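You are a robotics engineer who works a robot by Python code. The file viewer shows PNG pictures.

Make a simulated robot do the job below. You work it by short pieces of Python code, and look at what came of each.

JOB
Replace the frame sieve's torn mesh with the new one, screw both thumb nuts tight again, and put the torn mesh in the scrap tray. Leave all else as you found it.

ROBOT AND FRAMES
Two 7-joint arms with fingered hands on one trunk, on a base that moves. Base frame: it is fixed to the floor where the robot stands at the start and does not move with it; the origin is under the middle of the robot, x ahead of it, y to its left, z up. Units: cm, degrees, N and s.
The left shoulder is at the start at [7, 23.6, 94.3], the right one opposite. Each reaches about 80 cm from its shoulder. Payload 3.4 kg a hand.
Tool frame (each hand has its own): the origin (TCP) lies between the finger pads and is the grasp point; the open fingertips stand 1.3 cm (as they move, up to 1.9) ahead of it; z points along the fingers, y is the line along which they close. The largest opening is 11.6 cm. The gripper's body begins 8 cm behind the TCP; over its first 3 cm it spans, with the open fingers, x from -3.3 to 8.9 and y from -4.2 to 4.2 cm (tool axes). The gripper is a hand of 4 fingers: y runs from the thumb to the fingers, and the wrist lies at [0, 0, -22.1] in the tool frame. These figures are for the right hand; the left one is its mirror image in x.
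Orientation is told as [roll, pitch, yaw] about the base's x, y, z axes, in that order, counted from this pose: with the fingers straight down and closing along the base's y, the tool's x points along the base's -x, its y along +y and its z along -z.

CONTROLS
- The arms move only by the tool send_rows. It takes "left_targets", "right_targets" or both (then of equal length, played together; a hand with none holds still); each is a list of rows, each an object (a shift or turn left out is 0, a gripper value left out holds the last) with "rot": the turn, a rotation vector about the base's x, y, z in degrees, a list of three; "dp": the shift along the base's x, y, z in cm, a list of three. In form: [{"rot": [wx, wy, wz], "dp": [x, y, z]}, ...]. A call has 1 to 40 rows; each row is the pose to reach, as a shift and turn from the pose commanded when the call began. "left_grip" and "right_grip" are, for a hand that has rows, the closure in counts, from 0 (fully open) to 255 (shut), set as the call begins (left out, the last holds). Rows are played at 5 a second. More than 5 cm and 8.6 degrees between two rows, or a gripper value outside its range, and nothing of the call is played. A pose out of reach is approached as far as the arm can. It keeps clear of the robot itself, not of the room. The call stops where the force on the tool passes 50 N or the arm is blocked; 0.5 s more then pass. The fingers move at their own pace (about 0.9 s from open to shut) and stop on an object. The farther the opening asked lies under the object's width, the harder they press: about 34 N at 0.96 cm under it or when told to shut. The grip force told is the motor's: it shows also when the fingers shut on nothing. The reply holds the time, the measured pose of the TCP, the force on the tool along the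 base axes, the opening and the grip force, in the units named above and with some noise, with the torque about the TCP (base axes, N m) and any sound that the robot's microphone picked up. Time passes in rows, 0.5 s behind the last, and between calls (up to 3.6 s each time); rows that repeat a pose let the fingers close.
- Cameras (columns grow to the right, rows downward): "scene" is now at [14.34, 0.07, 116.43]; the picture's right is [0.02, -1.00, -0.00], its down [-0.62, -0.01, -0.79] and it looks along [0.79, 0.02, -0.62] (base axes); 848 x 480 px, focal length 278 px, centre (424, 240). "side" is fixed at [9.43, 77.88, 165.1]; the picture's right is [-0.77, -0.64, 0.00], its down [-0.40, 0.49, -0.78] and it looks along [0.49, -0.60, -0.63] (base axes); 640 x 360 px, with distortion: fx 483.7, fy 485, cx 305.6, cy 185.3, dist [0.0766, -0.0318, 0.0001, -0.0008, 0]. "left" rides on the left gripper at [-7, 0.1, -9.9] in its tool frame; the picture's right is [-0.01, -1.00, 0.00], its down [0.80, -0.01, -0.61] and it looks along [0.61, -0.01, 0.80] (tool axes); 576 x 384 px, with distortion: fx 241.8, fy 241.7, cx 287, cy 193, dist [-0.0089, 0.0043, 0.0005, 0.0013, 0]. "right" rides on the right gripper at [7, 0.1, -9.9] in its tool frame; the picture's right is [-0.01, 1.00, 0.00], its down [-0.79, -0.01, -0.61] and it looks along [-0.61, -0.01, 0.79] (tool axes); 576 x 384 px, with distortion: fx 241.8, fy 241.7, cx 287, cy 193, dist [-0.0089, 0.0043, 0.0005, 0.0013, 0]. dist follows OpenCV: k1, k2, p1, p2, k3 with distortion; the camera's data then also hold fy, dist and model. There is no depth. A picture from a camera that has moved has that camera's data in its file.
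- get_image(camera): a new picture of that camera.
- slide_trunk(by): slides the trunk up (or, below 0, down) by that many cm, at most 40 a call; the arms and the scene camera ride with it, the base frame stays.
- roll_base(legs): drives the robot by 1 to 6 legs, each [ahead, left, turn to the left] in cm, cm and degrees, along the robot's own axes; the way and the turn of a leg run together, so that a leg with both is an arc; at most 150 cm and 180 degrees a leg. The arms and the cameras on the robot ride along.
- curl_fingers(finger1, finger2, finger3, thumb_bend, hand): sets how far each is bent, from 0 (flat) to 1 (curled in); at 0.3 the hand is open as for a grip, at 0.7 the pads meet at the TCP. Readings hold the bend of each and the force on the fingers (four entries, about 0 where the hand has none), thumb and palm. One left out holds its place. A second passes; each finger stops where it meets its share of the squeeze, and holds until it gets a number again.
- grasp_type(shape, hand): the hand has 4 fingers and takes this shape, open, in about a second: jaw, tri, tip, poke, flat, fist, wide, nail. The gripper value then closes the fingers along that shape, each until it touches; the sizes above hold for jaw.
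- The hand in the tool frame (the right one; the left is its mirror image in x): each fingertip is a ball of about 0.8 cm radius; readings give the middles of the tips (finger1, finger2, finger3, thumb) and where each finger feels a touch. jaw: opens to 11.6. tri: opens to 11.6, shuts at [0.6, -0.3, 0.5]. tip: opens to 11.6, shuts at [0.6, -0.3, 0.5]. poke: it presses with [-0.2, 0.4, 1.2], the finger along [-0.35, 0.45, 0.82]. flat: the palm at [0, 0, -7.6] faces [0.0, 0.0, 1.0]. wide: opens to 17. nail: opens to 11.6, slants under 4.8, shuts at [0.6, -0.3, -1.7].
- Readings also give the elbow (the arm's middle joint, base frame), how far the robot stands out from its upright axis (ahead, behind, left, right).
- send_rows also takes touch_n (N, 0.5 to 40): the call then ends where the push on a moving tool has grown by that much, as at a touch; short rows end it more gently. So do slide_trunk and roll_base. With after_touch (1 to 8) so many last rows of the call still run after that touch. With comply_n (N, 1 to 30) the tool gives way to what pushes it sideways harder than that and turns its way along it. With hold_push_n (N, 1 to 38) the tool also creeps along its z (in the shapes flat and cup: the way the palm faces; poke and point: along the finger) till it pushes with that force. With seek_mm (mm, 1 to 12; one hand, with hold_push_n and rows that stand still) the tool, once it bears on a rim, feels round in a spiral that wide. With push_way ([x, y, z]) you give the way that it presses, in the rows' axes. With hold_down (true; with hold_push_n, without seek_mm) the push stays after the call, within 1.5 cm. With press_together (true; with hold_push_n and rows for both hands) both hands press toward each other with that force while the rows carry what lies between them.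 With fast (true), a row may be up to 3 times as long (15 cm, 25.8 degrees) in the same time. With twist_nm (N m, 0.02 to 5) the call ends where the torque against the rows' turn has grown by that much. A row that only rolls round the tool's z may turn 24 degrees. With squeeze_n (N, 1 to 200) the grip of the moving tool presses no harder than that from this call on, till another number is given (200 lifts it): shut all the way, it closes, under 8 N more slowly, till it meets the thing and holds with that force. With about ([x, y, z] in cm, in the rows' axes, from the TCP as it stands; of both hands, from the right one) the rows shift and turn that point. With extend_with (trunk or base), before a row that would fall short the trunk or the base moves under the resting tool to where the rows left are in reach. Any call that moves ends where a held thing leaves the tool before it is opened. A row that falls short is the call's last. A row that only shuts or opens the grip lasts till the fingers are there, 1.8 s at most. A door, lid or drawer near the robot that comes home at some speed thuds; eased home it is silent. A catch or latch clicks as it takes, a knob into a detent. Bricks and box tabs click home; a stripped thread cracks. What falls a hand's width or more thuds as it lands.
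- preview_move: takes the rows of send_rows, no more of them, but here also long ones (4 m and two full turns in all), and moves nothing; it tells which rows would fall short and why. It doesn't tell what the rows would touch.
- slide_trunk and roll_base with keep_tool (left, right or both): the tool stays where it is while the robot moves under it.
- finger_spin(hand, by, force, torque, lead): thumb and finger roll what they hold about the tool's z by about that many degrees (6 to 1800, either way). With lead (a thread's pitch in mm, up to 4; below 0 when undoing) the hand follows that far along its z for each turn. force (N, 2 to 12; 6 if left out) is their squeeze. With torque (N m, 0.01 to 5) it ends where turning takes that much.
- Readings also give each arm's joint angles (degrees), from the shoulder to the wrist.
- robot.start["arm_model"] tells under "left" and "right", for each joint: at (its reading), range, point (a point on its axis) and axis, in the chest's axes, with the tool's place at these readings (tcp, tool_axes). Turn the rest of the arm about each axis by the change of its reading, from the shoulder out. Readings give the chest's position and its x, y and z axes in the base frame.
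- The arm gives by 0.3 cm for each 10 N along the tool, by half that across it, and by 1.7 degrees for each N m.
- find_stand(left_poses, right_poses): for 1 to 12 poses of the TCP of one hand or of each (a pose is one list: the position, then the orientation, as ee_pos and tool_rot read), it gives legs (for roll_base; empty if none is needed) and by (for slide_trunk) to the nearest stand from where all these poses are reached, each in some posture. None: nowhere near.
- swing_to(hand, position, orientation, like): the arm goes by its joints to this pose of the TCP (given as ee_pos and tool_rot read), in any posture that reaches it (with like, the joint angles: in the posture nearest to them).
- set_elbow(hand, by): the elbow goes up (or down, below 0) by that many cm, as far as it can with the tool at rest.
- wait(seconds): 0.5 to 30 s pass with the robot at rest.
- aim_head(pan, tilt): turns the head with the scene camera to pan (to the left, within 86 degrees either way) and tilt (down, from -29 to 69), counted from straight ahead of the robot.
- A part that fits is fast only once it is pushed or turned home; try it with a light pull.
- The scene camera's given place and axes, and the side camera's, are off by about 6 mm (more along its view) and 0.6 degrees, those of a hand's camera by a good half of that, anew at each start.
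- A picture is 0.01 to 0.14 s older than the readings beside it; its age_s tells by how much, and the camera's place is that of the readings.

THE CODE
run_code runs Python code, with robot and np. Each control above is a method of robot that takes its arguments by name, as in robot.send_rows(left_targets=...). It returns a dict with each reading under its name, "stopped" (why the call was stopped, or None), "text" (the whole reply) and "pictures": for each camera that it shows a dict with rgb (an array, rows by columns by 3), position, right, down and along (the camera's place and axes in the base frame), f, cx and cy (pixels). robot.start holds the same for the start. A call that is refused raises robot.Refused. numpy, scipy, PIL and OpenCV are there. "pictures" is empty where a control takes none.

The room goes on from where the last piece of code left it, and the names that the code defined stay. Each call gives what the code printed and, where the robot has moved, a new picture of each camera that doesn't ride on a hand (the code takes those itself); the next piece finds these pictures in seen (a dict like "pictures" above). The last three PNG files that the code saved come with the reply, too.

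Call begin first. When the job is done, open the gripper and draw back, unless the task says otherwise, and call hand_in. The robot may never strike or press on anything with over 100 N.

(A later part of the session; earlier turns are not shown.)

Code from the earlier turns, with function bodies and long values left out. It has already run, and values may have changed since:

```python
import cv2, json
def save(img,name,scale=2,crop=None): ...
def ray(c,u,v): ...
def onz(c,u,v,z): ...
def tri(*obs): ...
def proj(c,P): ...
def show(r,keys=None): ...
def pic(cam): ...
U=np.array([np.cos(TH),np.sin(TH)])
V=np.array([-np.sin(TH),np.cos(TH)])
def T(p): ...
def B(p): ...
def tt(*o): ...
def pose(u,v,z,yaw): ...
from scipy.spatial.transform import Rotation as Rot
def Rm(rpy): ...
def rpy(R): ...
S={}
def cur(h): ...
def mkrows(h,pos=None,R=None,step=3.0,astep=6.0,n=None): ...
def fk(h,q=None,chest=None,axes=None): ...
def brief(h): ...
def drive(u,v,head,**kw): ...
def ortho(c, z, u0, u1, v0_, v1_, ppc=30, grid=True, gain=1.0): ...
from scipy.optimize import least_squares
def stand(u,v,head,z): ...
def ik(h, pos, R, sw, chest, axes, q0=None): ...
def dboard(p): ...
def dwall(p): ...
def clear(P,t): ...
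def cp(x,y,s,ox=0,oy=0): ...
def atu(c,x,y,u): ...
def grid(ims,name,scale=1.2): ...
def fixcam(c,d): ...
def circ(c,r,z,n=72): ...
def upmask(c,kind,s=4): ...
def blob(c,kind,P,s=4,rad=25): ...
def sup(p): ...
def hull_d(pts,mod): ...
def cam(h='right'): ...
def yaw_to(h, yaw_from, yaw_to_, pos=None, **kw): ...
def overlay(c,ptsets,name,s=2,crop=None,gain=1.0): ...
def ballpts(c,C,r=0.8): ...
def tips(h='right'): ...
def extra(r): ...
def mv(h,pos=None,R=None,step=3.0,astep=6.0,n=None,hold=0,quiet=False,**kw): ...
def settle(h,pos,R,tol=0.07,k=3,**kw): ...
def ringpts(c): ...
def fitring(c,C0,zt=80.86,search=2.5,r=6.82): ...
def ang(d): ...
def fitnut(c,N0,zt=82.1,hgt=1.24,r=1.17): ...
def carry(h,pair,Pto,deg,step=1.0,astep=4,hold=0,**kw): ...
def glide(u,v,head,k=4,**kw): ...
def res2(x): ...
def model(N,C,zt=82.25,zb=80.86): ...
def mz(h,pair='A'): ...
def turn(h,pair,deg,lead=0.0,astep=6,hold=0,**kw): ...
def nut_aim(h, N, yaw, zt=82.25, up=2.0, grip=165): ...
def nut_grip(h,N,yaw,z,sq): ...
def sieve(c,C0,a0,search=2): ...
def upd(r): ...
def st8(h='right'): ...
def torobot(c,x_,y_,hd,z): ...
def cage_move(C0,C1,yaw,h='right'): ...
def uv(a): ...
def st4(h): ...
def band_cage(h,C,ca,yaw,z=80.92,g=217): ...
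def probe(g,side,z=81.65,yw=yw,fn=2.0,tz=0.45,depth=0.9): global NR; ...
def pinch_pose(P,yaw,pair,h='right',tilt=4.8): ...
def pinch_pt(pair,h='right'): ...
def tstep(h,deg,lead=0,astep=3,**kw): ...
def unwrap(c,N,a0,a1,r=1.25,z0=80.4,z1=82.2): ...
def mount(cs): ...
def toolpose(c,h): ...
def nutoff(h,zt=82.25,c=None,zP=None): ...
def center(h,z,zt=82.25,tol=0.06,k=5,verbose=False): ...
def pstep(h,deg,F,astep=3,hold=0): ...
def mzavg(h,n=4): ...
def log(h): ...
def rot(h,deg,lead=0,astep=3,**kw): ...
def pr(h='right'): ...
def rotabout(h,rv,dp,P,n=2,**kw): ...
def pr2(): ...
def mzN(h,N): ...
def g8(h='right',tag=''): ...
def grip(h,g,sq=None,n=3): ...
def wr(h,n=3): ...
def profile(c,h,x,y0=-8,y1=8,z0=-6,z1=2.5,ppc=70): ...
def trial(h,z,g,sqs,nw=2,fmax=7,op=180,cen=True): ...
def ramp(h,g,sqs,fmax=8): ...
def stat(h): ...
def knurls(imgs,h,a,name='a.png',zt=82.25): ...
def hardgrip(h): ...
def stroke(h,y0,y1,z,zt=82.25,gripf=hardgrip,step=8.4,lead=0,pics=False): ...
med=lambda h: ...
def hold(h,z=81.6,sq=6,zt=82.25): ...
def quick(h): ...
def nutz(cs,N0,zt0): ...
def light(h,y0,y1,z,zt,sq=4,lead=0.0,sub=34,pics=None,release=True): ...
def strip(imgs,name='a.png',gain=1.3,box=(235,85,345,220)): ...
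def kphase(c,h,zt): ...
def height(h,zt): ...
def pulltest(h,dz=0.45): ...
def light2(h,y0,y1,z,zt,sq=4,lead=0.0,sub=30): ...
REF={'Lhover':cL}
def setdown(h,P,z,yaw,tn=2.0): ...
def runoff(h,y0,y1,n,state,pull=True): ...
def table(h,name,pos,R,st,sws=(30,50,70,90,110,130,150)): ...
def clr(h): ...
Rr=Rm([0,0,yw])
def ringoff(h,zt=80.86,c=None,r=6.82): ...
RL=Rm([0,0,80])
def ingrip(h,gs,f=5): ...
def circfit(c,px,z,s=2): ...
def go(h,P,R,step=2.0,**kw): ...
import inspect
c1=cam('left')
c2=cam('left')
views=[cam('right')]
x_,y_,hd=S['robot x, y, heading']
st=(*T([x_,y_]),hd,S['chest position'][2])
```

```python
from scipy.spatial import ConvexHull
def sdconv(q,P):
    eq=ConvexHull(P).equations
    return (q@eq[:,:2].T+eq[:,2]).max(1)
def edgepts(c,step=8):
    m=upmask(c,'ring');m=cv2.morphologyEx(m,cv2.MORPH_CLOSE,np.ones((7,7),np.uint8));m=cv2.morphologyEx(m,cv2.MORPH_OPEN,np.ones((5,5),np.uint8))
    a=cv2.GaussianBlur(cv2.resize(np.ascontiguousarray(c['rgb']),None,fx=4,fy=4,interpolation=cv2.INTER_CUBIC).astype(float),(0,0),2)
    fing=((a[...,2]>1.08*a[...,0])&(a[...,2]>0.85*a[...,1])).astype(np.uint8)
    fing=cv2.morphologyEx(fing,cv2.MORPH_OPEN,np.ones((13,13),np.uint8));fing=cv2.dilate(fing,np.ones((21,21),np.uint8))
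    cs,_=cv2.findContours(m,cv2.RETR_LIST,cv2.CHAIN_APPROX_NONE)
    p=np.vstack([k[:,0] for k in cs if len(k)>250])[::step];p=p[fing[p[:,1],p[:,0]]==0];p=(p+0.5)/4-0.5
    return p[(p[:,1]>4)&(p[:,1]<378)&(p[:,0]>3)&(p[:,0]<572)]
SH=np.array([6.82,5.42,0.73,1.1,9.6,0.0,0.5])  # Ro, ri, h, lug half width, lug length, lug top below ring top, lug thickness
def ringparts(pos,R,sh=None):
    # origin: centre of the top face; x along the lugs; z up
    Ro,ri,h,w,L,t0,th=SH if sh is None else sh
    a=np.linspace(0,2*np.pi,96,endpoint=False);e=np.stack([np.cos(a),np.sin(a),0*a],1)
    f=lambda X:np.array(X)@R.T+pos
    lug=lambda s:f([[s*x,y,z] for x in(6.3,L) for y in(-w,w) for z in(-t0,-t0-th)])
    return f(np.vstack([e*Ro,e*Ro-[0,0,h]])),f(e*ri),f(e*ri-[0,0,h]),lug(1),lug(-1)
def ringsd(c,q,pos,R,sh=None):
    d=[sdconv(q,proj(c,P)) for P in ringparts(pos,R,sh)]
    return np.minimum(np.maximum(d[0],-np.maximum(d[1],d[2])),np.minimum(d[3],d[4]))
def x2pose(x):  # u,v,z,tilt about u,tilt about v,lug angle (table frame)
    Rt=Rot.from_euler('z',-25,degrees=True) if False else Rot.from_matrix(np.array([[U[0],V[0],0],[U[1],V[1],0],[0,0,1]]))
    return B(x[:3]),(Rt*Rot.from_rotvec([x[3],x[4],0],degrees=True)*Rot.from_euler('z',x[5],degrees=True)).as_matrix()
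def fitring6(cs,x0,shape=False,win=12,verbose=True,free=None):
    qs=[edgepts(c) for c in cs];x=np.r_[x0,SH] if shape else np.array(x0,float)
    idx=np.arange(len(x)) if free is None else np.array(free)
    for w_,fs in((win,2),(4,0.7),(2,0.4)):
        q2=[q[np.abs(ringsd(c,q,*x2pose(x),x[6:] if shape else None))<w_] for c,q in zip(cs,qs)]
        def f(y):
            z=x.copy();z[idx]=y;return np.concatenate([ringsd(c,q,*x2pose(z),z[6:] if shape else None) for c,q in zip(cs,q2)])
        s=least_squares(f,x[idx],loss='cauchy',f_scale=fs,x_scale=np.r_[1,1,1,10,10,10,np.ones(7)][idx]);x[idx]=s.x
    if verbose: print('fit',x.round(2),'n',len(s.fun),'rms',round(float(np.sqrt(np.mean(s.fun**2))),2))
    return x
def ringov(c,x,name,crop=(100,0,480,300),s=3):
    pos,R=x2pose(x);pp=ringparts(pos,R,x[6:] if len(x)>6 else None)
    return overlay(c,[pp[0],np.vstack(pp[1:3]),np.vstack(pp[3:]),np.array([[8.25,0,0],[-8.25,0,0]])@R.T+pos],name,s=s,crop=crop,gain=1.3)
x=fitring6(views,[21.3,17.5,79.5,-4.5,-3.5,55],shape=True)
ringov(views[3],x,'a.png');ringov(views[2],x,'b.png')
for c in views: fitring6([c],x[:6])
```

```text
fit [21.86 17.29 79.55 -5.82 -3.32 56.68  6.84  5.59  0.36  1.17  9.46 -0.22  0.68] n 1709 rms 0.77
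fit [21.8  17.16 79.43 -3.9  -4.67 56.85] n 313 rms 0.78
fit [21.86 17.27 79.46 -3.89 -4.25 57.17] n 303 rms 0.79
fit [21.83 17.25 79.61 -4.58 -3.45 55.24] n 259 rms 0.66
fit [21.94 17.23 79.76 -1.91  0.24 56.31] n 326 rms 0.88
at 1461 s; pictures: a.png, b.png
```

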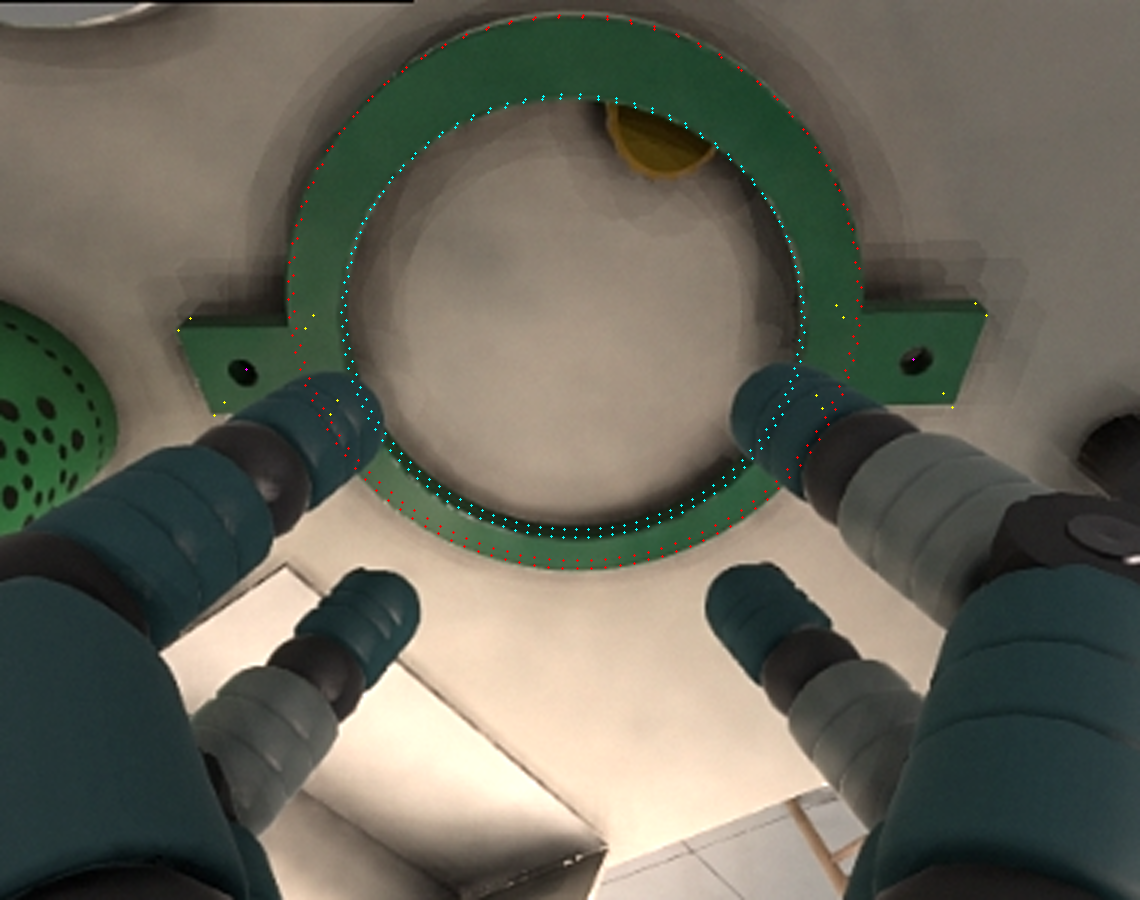

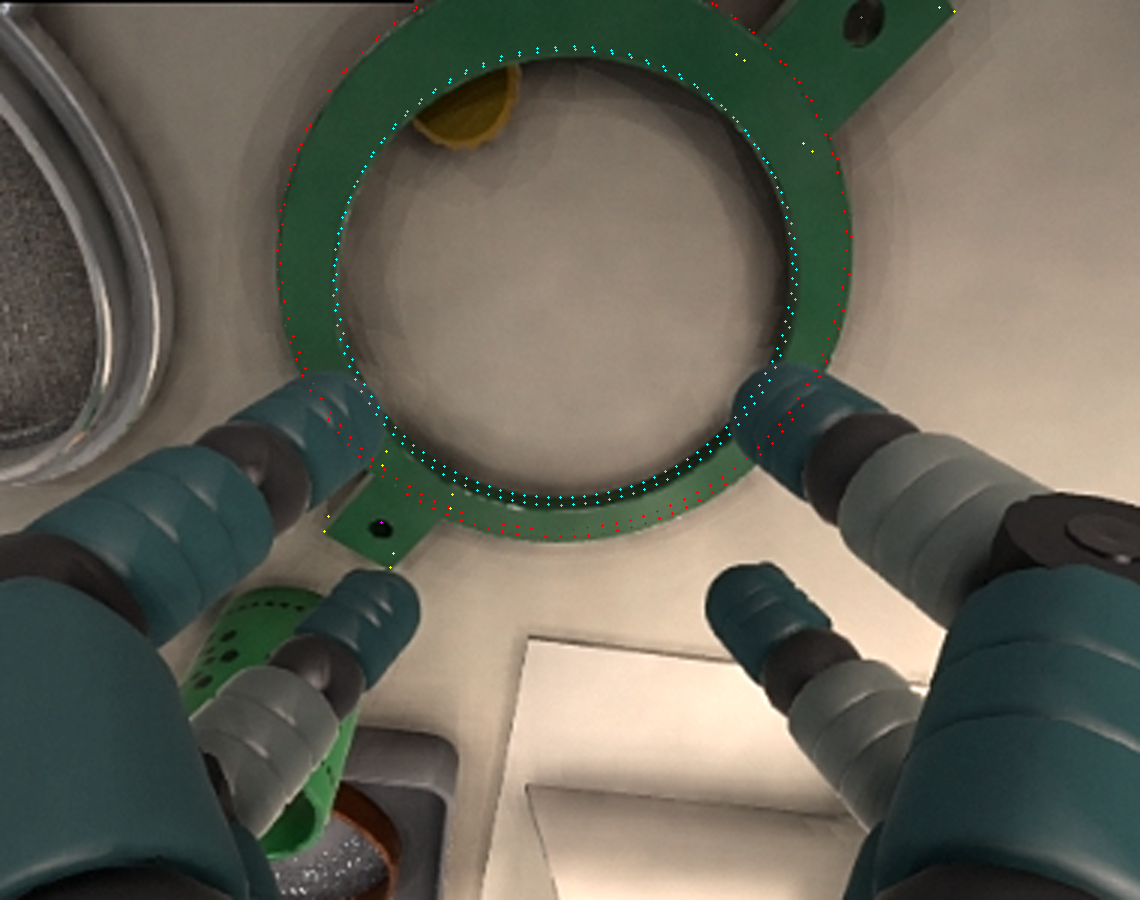

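```python
SH=np.array([6.82,5.5,0.7,1.15,9.46,0.0,0.7])
x=fitring6(views,[21.86,17.29,79.55,-5.7,-3.3,56.5])
xr=np.array([21.86,17.27,79.6,-5.6,-3.4,56.3])
TB=np.array([[U[0],V[0],0],[U[1],V[1],0],[0,0,1]])
Rt_=Rot.from_rotvec(TB@np.array([xr[3],xr[4],0]),degrees=True).as_matrix()
nrm=Rt_[:,2];Rp=Rt_@Rm([0,0,145]);Pp=B(xr[:3])+nrm*0.12
print(T(Pp),nrm)
mv('right',Pp+nrm*4,Rp,step=1.5,astep=6,hold=1,quiet=True);settle('right',Pp+nrm*4,Rp);clr('right')
c=cam('right');x1=fitring6([c],xr,free=[0,1,5]);ringov(c,x1,'a.png')
mv('right',Pp+nrm*1.6,Rp,step=0.6,hold=1,quiet=True,touch_n=3);settle('right',Pp+nrm*1.6,Rp);clr('right')
c=cam('right');x2=fitring6([c],xr,free=[0,1,5]);x3=fitring6([c],xr);ringov(c,x2,'b.png');print(T(toolpose(c,'right')[0]),T(Pp+nrm*1.6))
```

```text
fit [21.84 17.29 79.77 -6.37 -4.93 56.62] n 1428 rms 0.97
[21.85 17.28 79.72] [-0.09  0.06  0.99]
   right clear [5.3, 4.7] el [  1.8   3.8 124. ] tcp [21.7  17.7  83.74] chest 123.72
fit [21.87 17.42 79.6  -5.6  -3.4  56.6 ] n 392 rms 0.95
   right clear [5.3, 4.7] el [  1.6   3.8 121.5] tcp [21.56 17.42 81.12] chest 123.22
fit [21.89 17.26 79.6  -5.6  -3.4  56.55] n 402 rms 0.93
fit [21.91 17.26 79.55 -6.18 -3.38 56.55] n 389 rms 0.8
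[21.7  17.28 81.24] [21.76 17.44 81.31]
at 1468 s; pictures: scene, side, a.png, b.png
```

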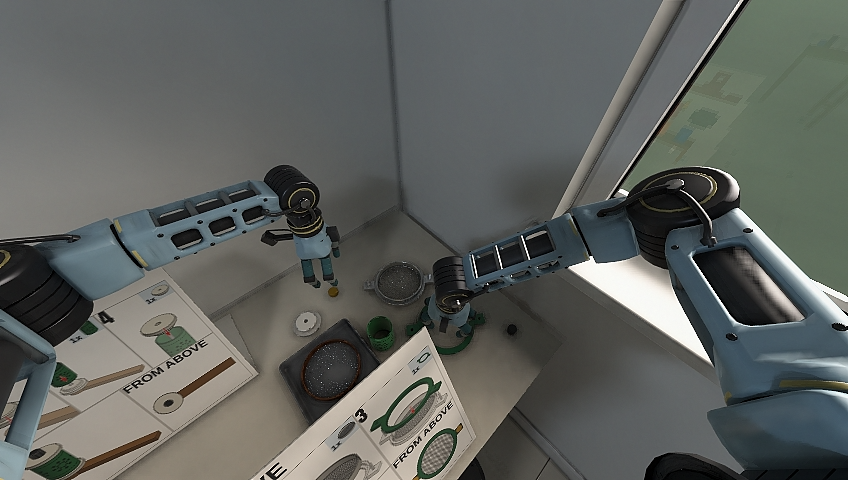

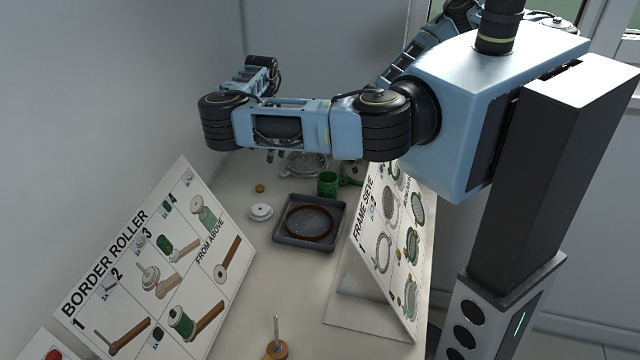

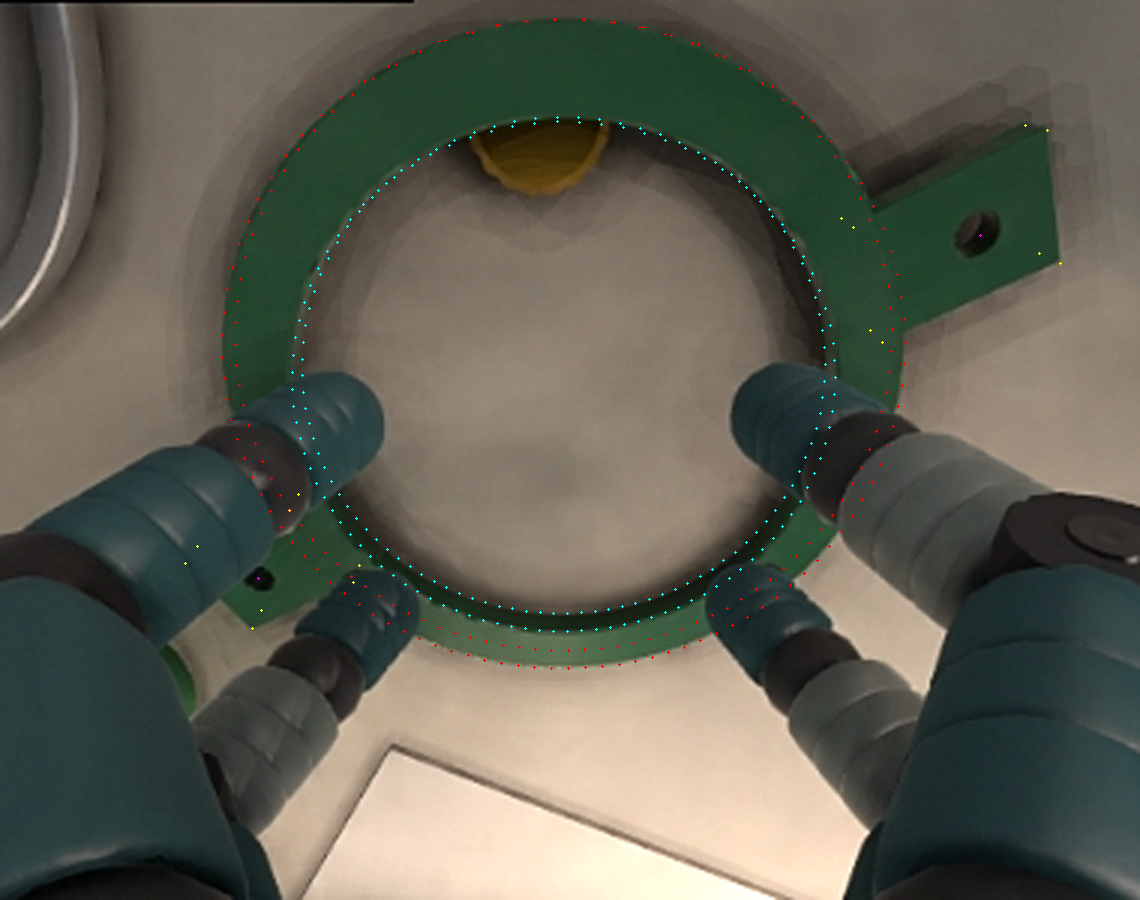

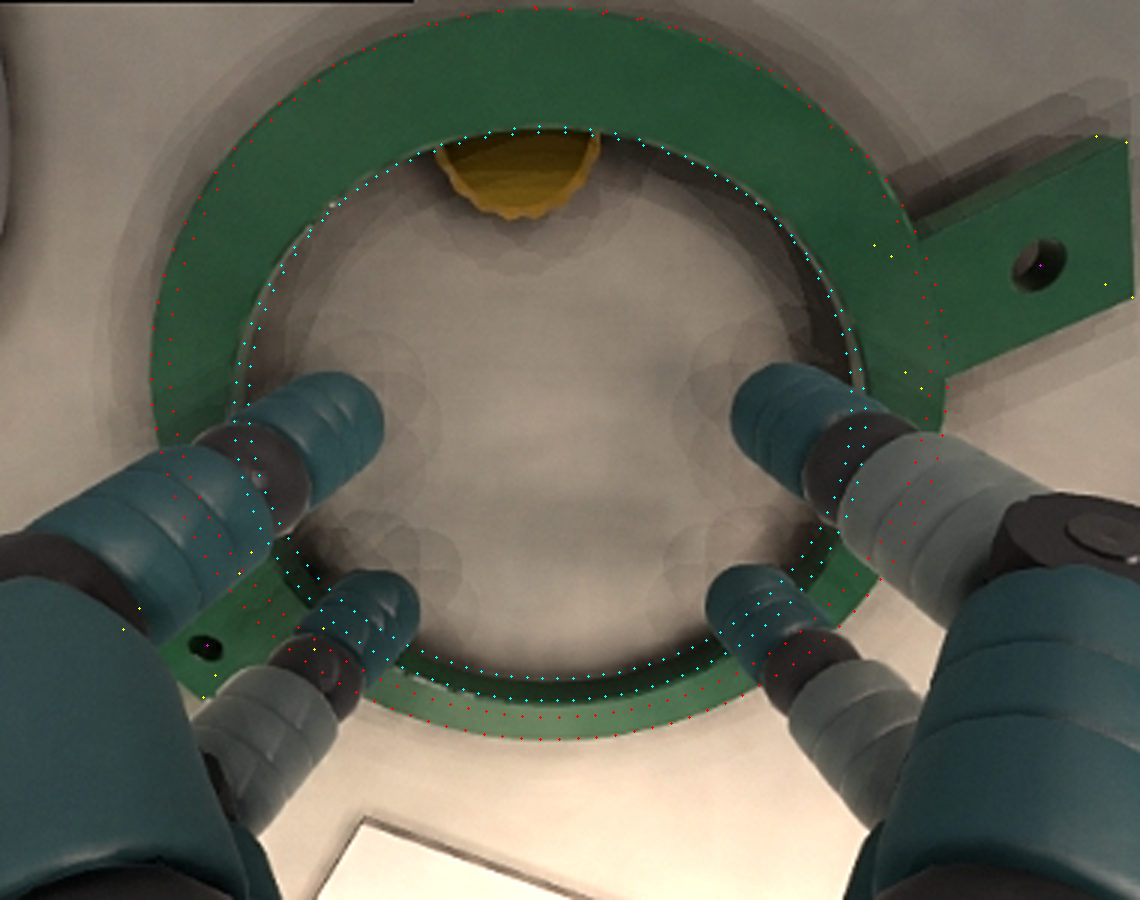

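```python
def intool(c,x,h='right'):
    p,R=toolpose(c,h);pos,Rg=x2pose(x);M=R.T@Rg
    o=R.T@(pos-p);print('  ring in tool',o.round(2),'normal',M[:,2].round(3),'lug ang %.1f'%np.degrees(np.arctan2(M[1,0],M[0,0])));return o,M
o,M=intool(c,x2);intool(c,x3)
p,R=cur('right');d=R@(o-[0,0,0.1])
lat=R@np.array([o[0],o[1],0]);ax=d-lat
rows=[{'dp':(lat*0.5).tolist()},{'dp':lat.tolist()}]+[{'dp':(lat+ax*(i+1)/10).tolist()} for i in range(10)]
r=upd(robot.send_rows(right_targets=rows,touch_n=2.5));extra(r)
upd(robot.wait(seconds=0.5));st4('right');print(S['right_mean force'])
c=cam('right');x2=fitring6([c],xr,free=[0,1,5]);x3=fitring6([c],xr);intool(c,x2);intool(c,x3);ringov(c,x3,'a.png',crop=(60,0,520,320));clr('right')
```

```text
ring in tool [-0.07 -0.16  1.64] normal [ 0.  0. -1.] lug ang -116.6
  ring in tool [-0.08 -0.17  1.69] normal [-0.01 -0.01 -1.  ] lug ang -116.6
   right tcp [21.76 17.32 79.79] w 5.23 gf 0.1 tips [[3.4, 0.58], [3.46, 0.45], [-3.44, 0.42], [-3.37, 0.43]] ff [0.0, 0.0, 0.0, 0.1, 0.0, 0.0] F [0.1, -0.4, 0.3] touch None
[-0.33, 0.26, 0.09]
fit [21.8  17.4  79.6  -5.6  -3.4  56.73] n 390 rms 1.01
fit [21.83 17.37 79.51 -5.92 -3.09 56.41] n 408 rms 0.65
  ring in tool [ 0.04 -0.03  0.11] normal [ 0. -0. -1.] lug ang -116.8
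  ring in tool [ 0.07 -0.04  0.2 ] normal [ 0.   -0.01 -1.  ] lug ang -116.5
   right clear [5.6, 4.9] el [  2.    4.1 120.5] tcp [21.76 17.32 79.79] chest 123.22
at 1471 s; pictures: scene, side, a.png
```

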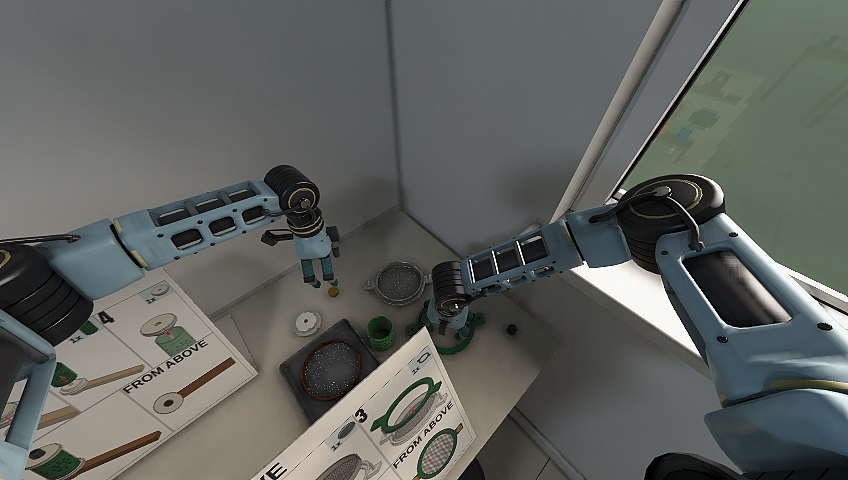

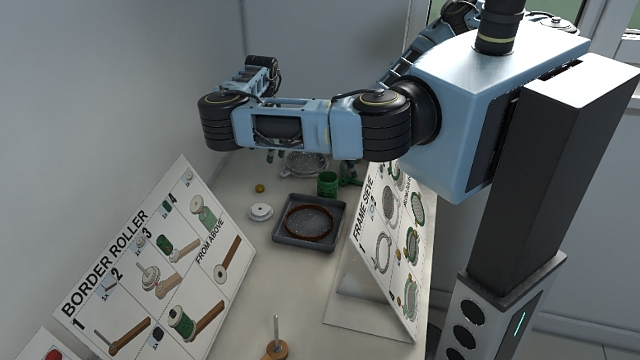

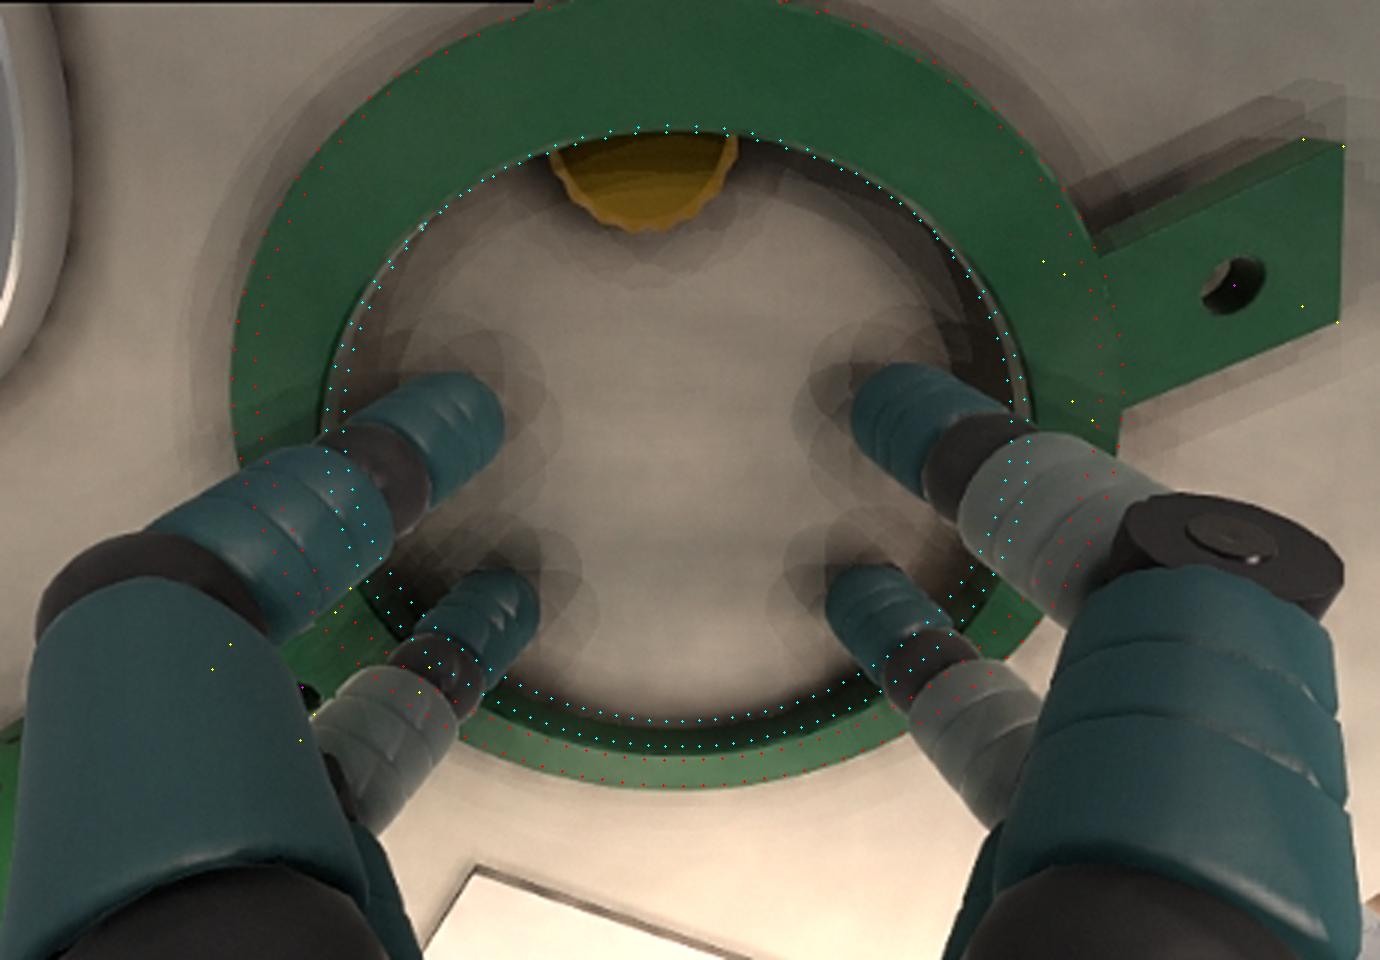

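```python
ingrip('right',[105,88,80,74],f=16)
c=cam('right');x3=fitring6([c],x3);intool(c,x3)
p,R=cur('right')
r=mv('right',p+nrm*1.5,Rp,step=0.4,hold=2,quiet=True);st4('right');print(S.get('right_mean force'))
c=cam('right');x4=fitring6([c],x3+[0,0,1.5,0,0,0]);intool(c,x4);ringov(c,x4,'a.png',crop=(60,0,520,320))
```

```text
g 105   right tcp [21.76 17.32 79.79] w 6.65 gf 0.1 tips [[4.24, 0.53], [4.16, 0.56], [-4.15, 0.46], [-4.22, 0.42]] ff [0.0, 0.1, 0.0, 0.0, 0.0, 0.1] F [-0.3, -0.5, 0.3] touch None
g 88   right tcp [21.77 17.33 79.79] w 7.1 gf 0.1 tips [[4.37, 0.49], [4.32, 0.55], [-4.4, 0.44], [-4.35, 0.43]] ff [4.1, 5.3, 3.7, 0.0, 5.6, 0.1] F [0.3, -0.2, 1.7] touch [[2.32, 5.1, 0.59], [-2.34, 5.08, 0.57], [-2.16, -5.18, 0.46], [2.35, -5.07, 0.62]]
g 80   right tcp [21.76 17.35 79.8 ] w 7.33 gf 0.0 tips [[4.33, 0.49], [4.16, 0.53], [-4.51, 0.54], [-4.46, 0.54]] ff [24.7, 26.8, 24.1, 0.0, 30.8, 0.1] F [-0.1, -1.0, 0.6] touch [[2.28, 5.01, 0.65], [-2.29, 5.01, 0.59], [-2.33, -5.2, 0.5], [2.33, -5.18, 0.64]]
fit [21.95 17.31 79.66 -5.84 -3.17 56.42] n 415 rms 0.59
  ring in tool [ 0.07 -0.1   0.21] normal [-0.   -0.01 -1.  ] lug ang -116.5
   right tcp [21.82 17.6  81.26] w 7.33 gf 0.0 tips [[4.33, 0.49], [4.16, 0.53], [-4.51, 0.54], [-4.55, 0.54]] ff [25.1, 27.3, 25.2, 0.1, 31.7, 0.0] F [0.0, 0.6, -1.8] touch [[2.34, 5.03, 0.59], [-2.3, 5.12, 0.56], [-2.27, -5.24, 0.46], [2.36, -5.27, 0.64]]
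[-0.03, 0.03, -1.03]
fit [21.82 17.52 81.15 -5.99 -3.56 56.59] n 349 rms 0.67
  ring in tool [ 0.05 -0.1   0.19] normal [-0.01 -0.   -1.  ] lug ang -116.6
at 1483 s; pictures: scene, side, a.png
```

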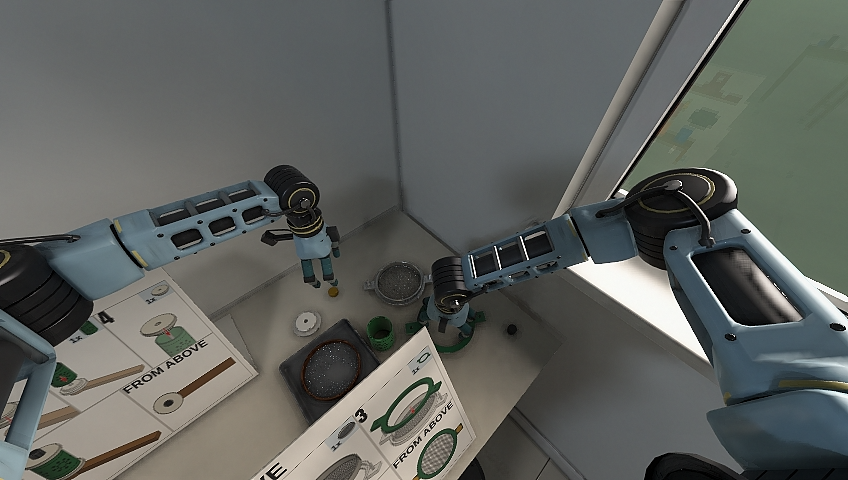

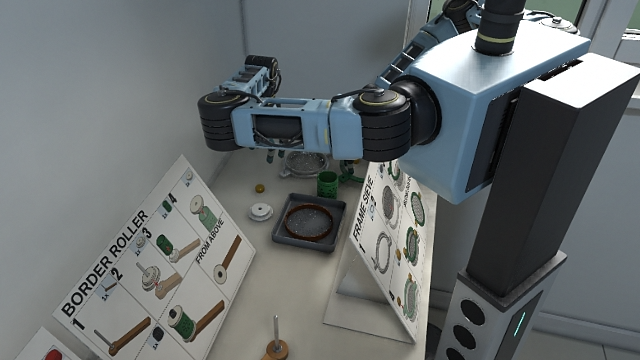

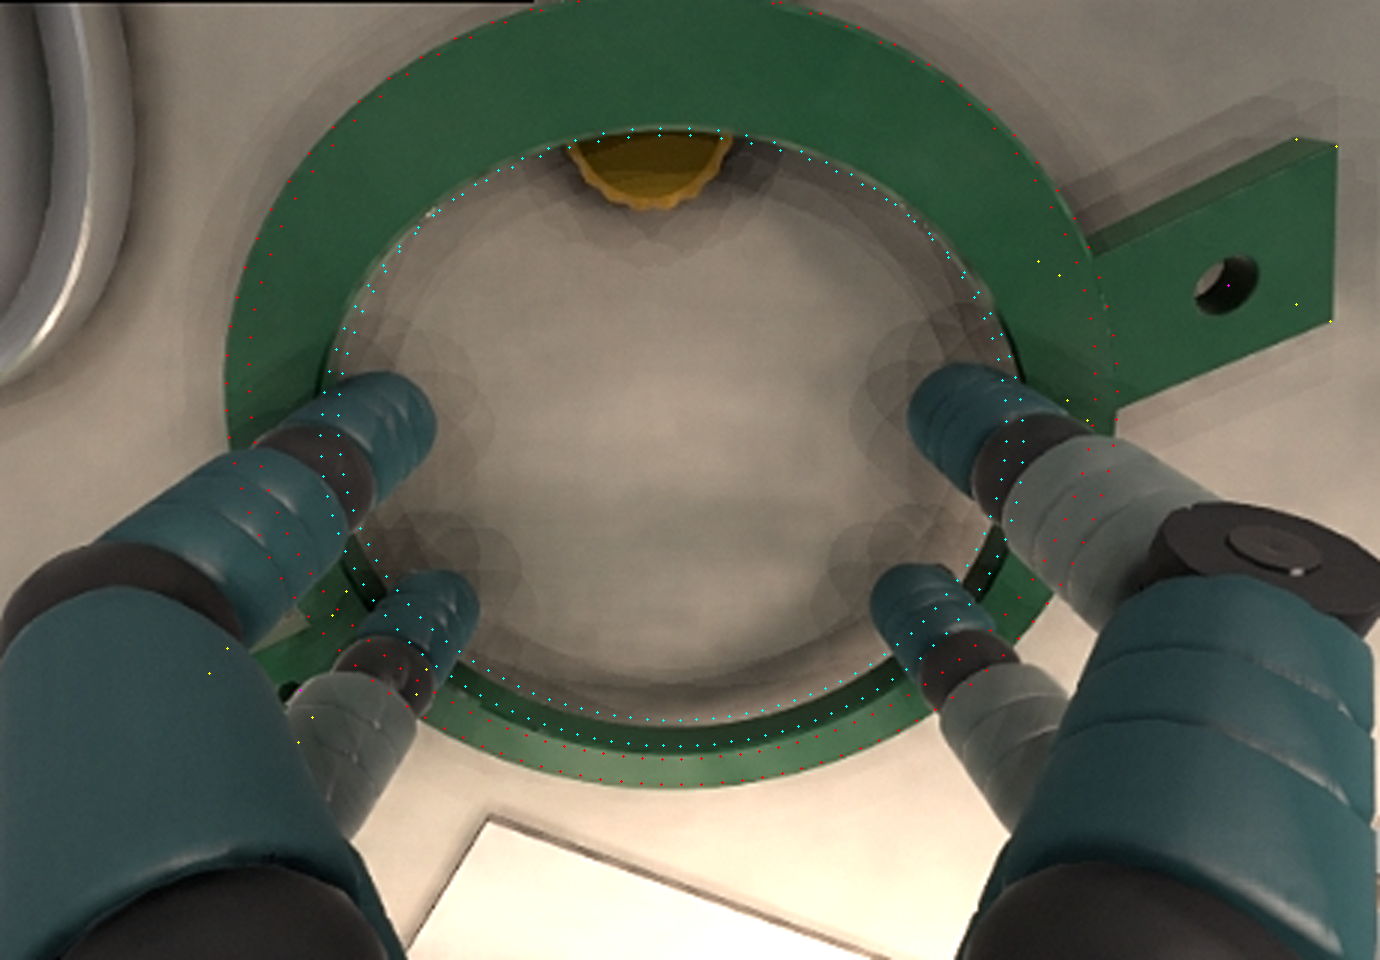

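```python
for k in ['ring0','ring1','ring2','ringpose']: print(k,type(REF[k]))
for k,n in zip(['ring0','ring1','ring2'],'abc'):
    c_=REF[k] if isinstance(REF[k],dict) else REF[k][0]
    print(k,T(toolpose(c_,'right')[0]))
    save(np.clip(c_['rgb']*1.3,0,255).astype(np.uint8),n+'.png',3,crop=(100,0,480,330))
```

```text
ring0 <class 'dict'>
ring1 <class 'dict'>
ring2 <class 'dict'>
ringpose <class 'tuple'>
ring0 [39.05 17.93 81.06]
ring1 [39.   17.8  82.44]
ring2 [38.98 17.96 86.31]
at 1483 s; pictures: a.png, b.png, c.png
```

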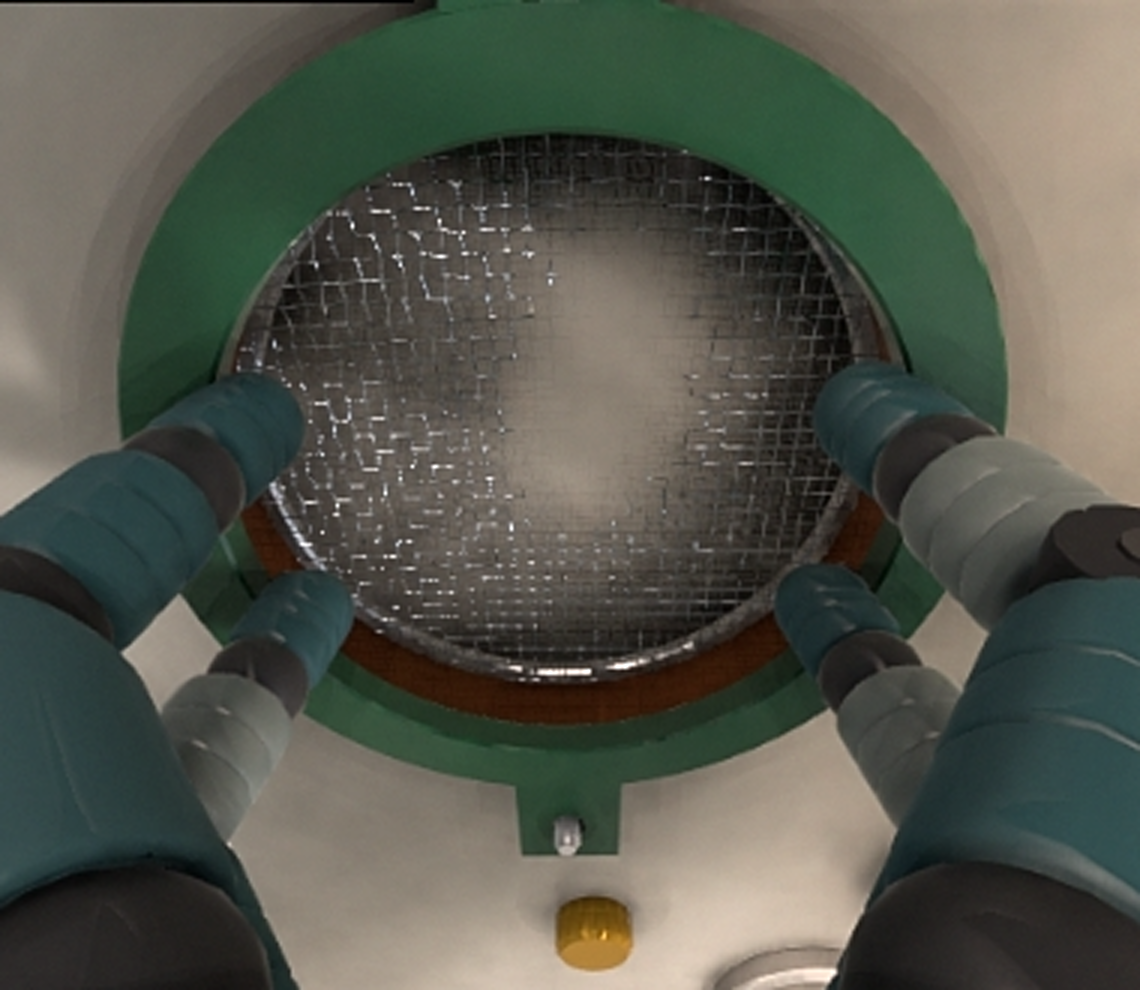

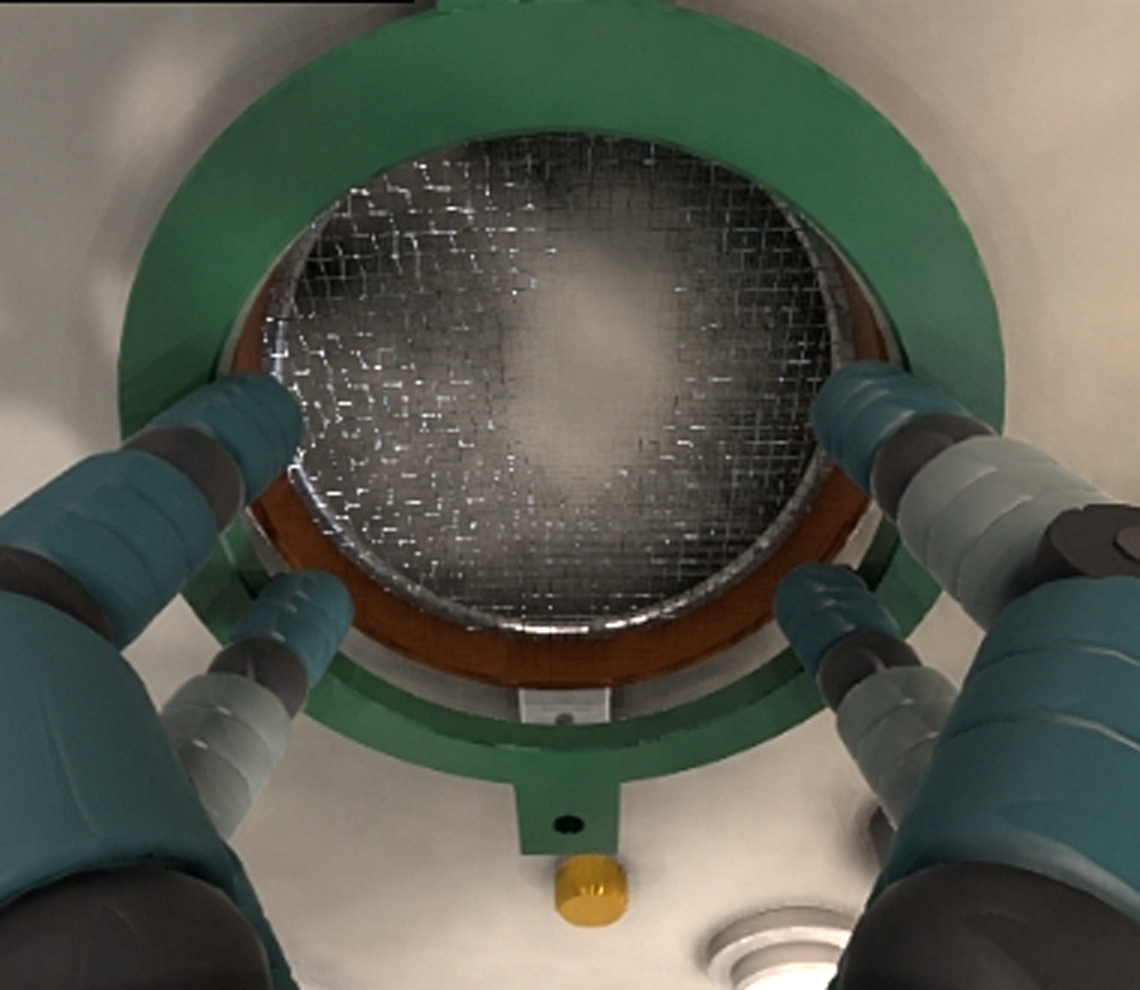

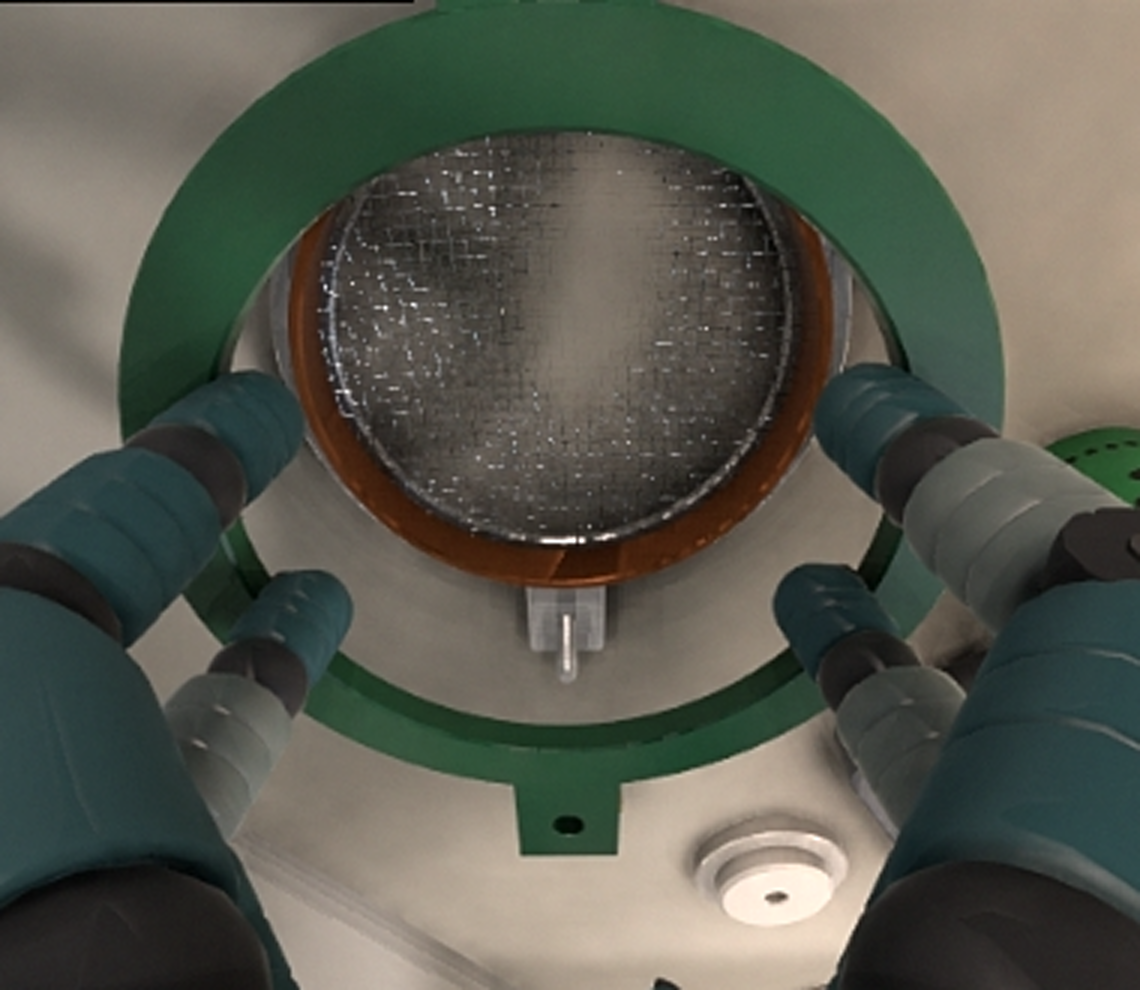

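```python
Rq=Rm([0,0,144])
go('right',[23,17,83.5],Rq,step=1.0,astep=3,touch_n=5);st4('right');clr('right')
go('right',[31,17,83.6],Rq,step=1.5,touch_n=5);clr('right')
go('right',[38.5,17.8,83.6],Rq,step=1.5,hold=1,touch_n=5);st4('right');clr('right');brief('right')
c=cam('right')
def guess(c,h='right'):
    p,R=toolpose(c,h);pos=p+R@RO;M=TB.T@R@RM
    return np.r_[T(pos),-np.degrees(M[1,2]),np.degrees(M[0,2]),np.degrees(np.arctan2(M[1,0],M[0,0]))]
RO=np.array([0.06,-0.1,0.2]);a_=np.radians(-116.55);RM=np.array([[np.cos(a_),np.sin(a_),0],[np.sin(a_),-np.cos(a_),0],[0,0,-1]]).T
x4=fitring6([c],guess(c));print(guess(c));intool(c,x4);ringov(c,x4,'a.png',crop=(60,0,520,320))
```

```text
right tcp [23.03 16.95 83.47] w 7.33 gf 0.0 tips [[4.33, 0.49], [4.16, 0.53], [-4.51, 0.54], [-4.55, 0.54]] ff [25.5, 28.1, 25.0, 0.0, 31.2, 0.0] F [0.2, -0.1, -1.7] touch [[2.28, 5.01, 0.57], [-2.3, 4.91, 0.58], [-2.3, -5.27, 0.45], [2.29, -5.17, 0.64]]
   right clear [4.8, 8.2] el [  1.    3.3 121.8] tcp [23.03 16.95 83.47] chest 123.22
   right clear [4.9, 12.3] el [  5.7   7.3 120.1] tcp [30.88 16.95 83.53] chest 123.37
   right tcp [38.5  17.82 83.74] w 7.38 gf 0.1 tips [[4.33, 0.49], [4.16, 0.53], [-4.51, 0.54], [-4.57, 0.51]] ff [25.4, 27.5, 22.7, 0.0, 27.7, 0.0] F [-0.2, 0.0, -1.8] touch [[2.24, 4.99, 0.61], [-2.3, 4.88, 0.53], [-2.29, -5.36, 0.54], [2.33, -5.3, 0.63]]
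   right clear [9.2, 10.8] el [ 10.4  14.8 117.2] tcp [38.5  17.82 83.74] chest 123.37
right stop: None | T [38.5  17.82 83.74] B [83.36, -12.18, 83.74] rot [0.2, -0.1, 143.7] F [-0.2, 0.0, -1.8] M [-0.02, 0.01, 0.04] w 7.38 ff 0.1
   q [79.1, -5.8, -111.8, 43.0, -82.3, 68.0, -16.7] sh [-13.74  26.47 123.41] el [ 10.39  14.82 117.23] wr [ 38.63  17.9  106.15] t 1495.0
fit [38.71 17.67 83.59  1.31  1.56 55.29] n 420 rms 0.66
[38.66 17.66 83.5   0.03  0.25 55.35]
  ring in tool [ 0.08 -0.14  0.12] normal [ 0.03 -0.01 -1.  ] lug ang -116.5
at 1495 s; pictures: scene, side, a.png
```

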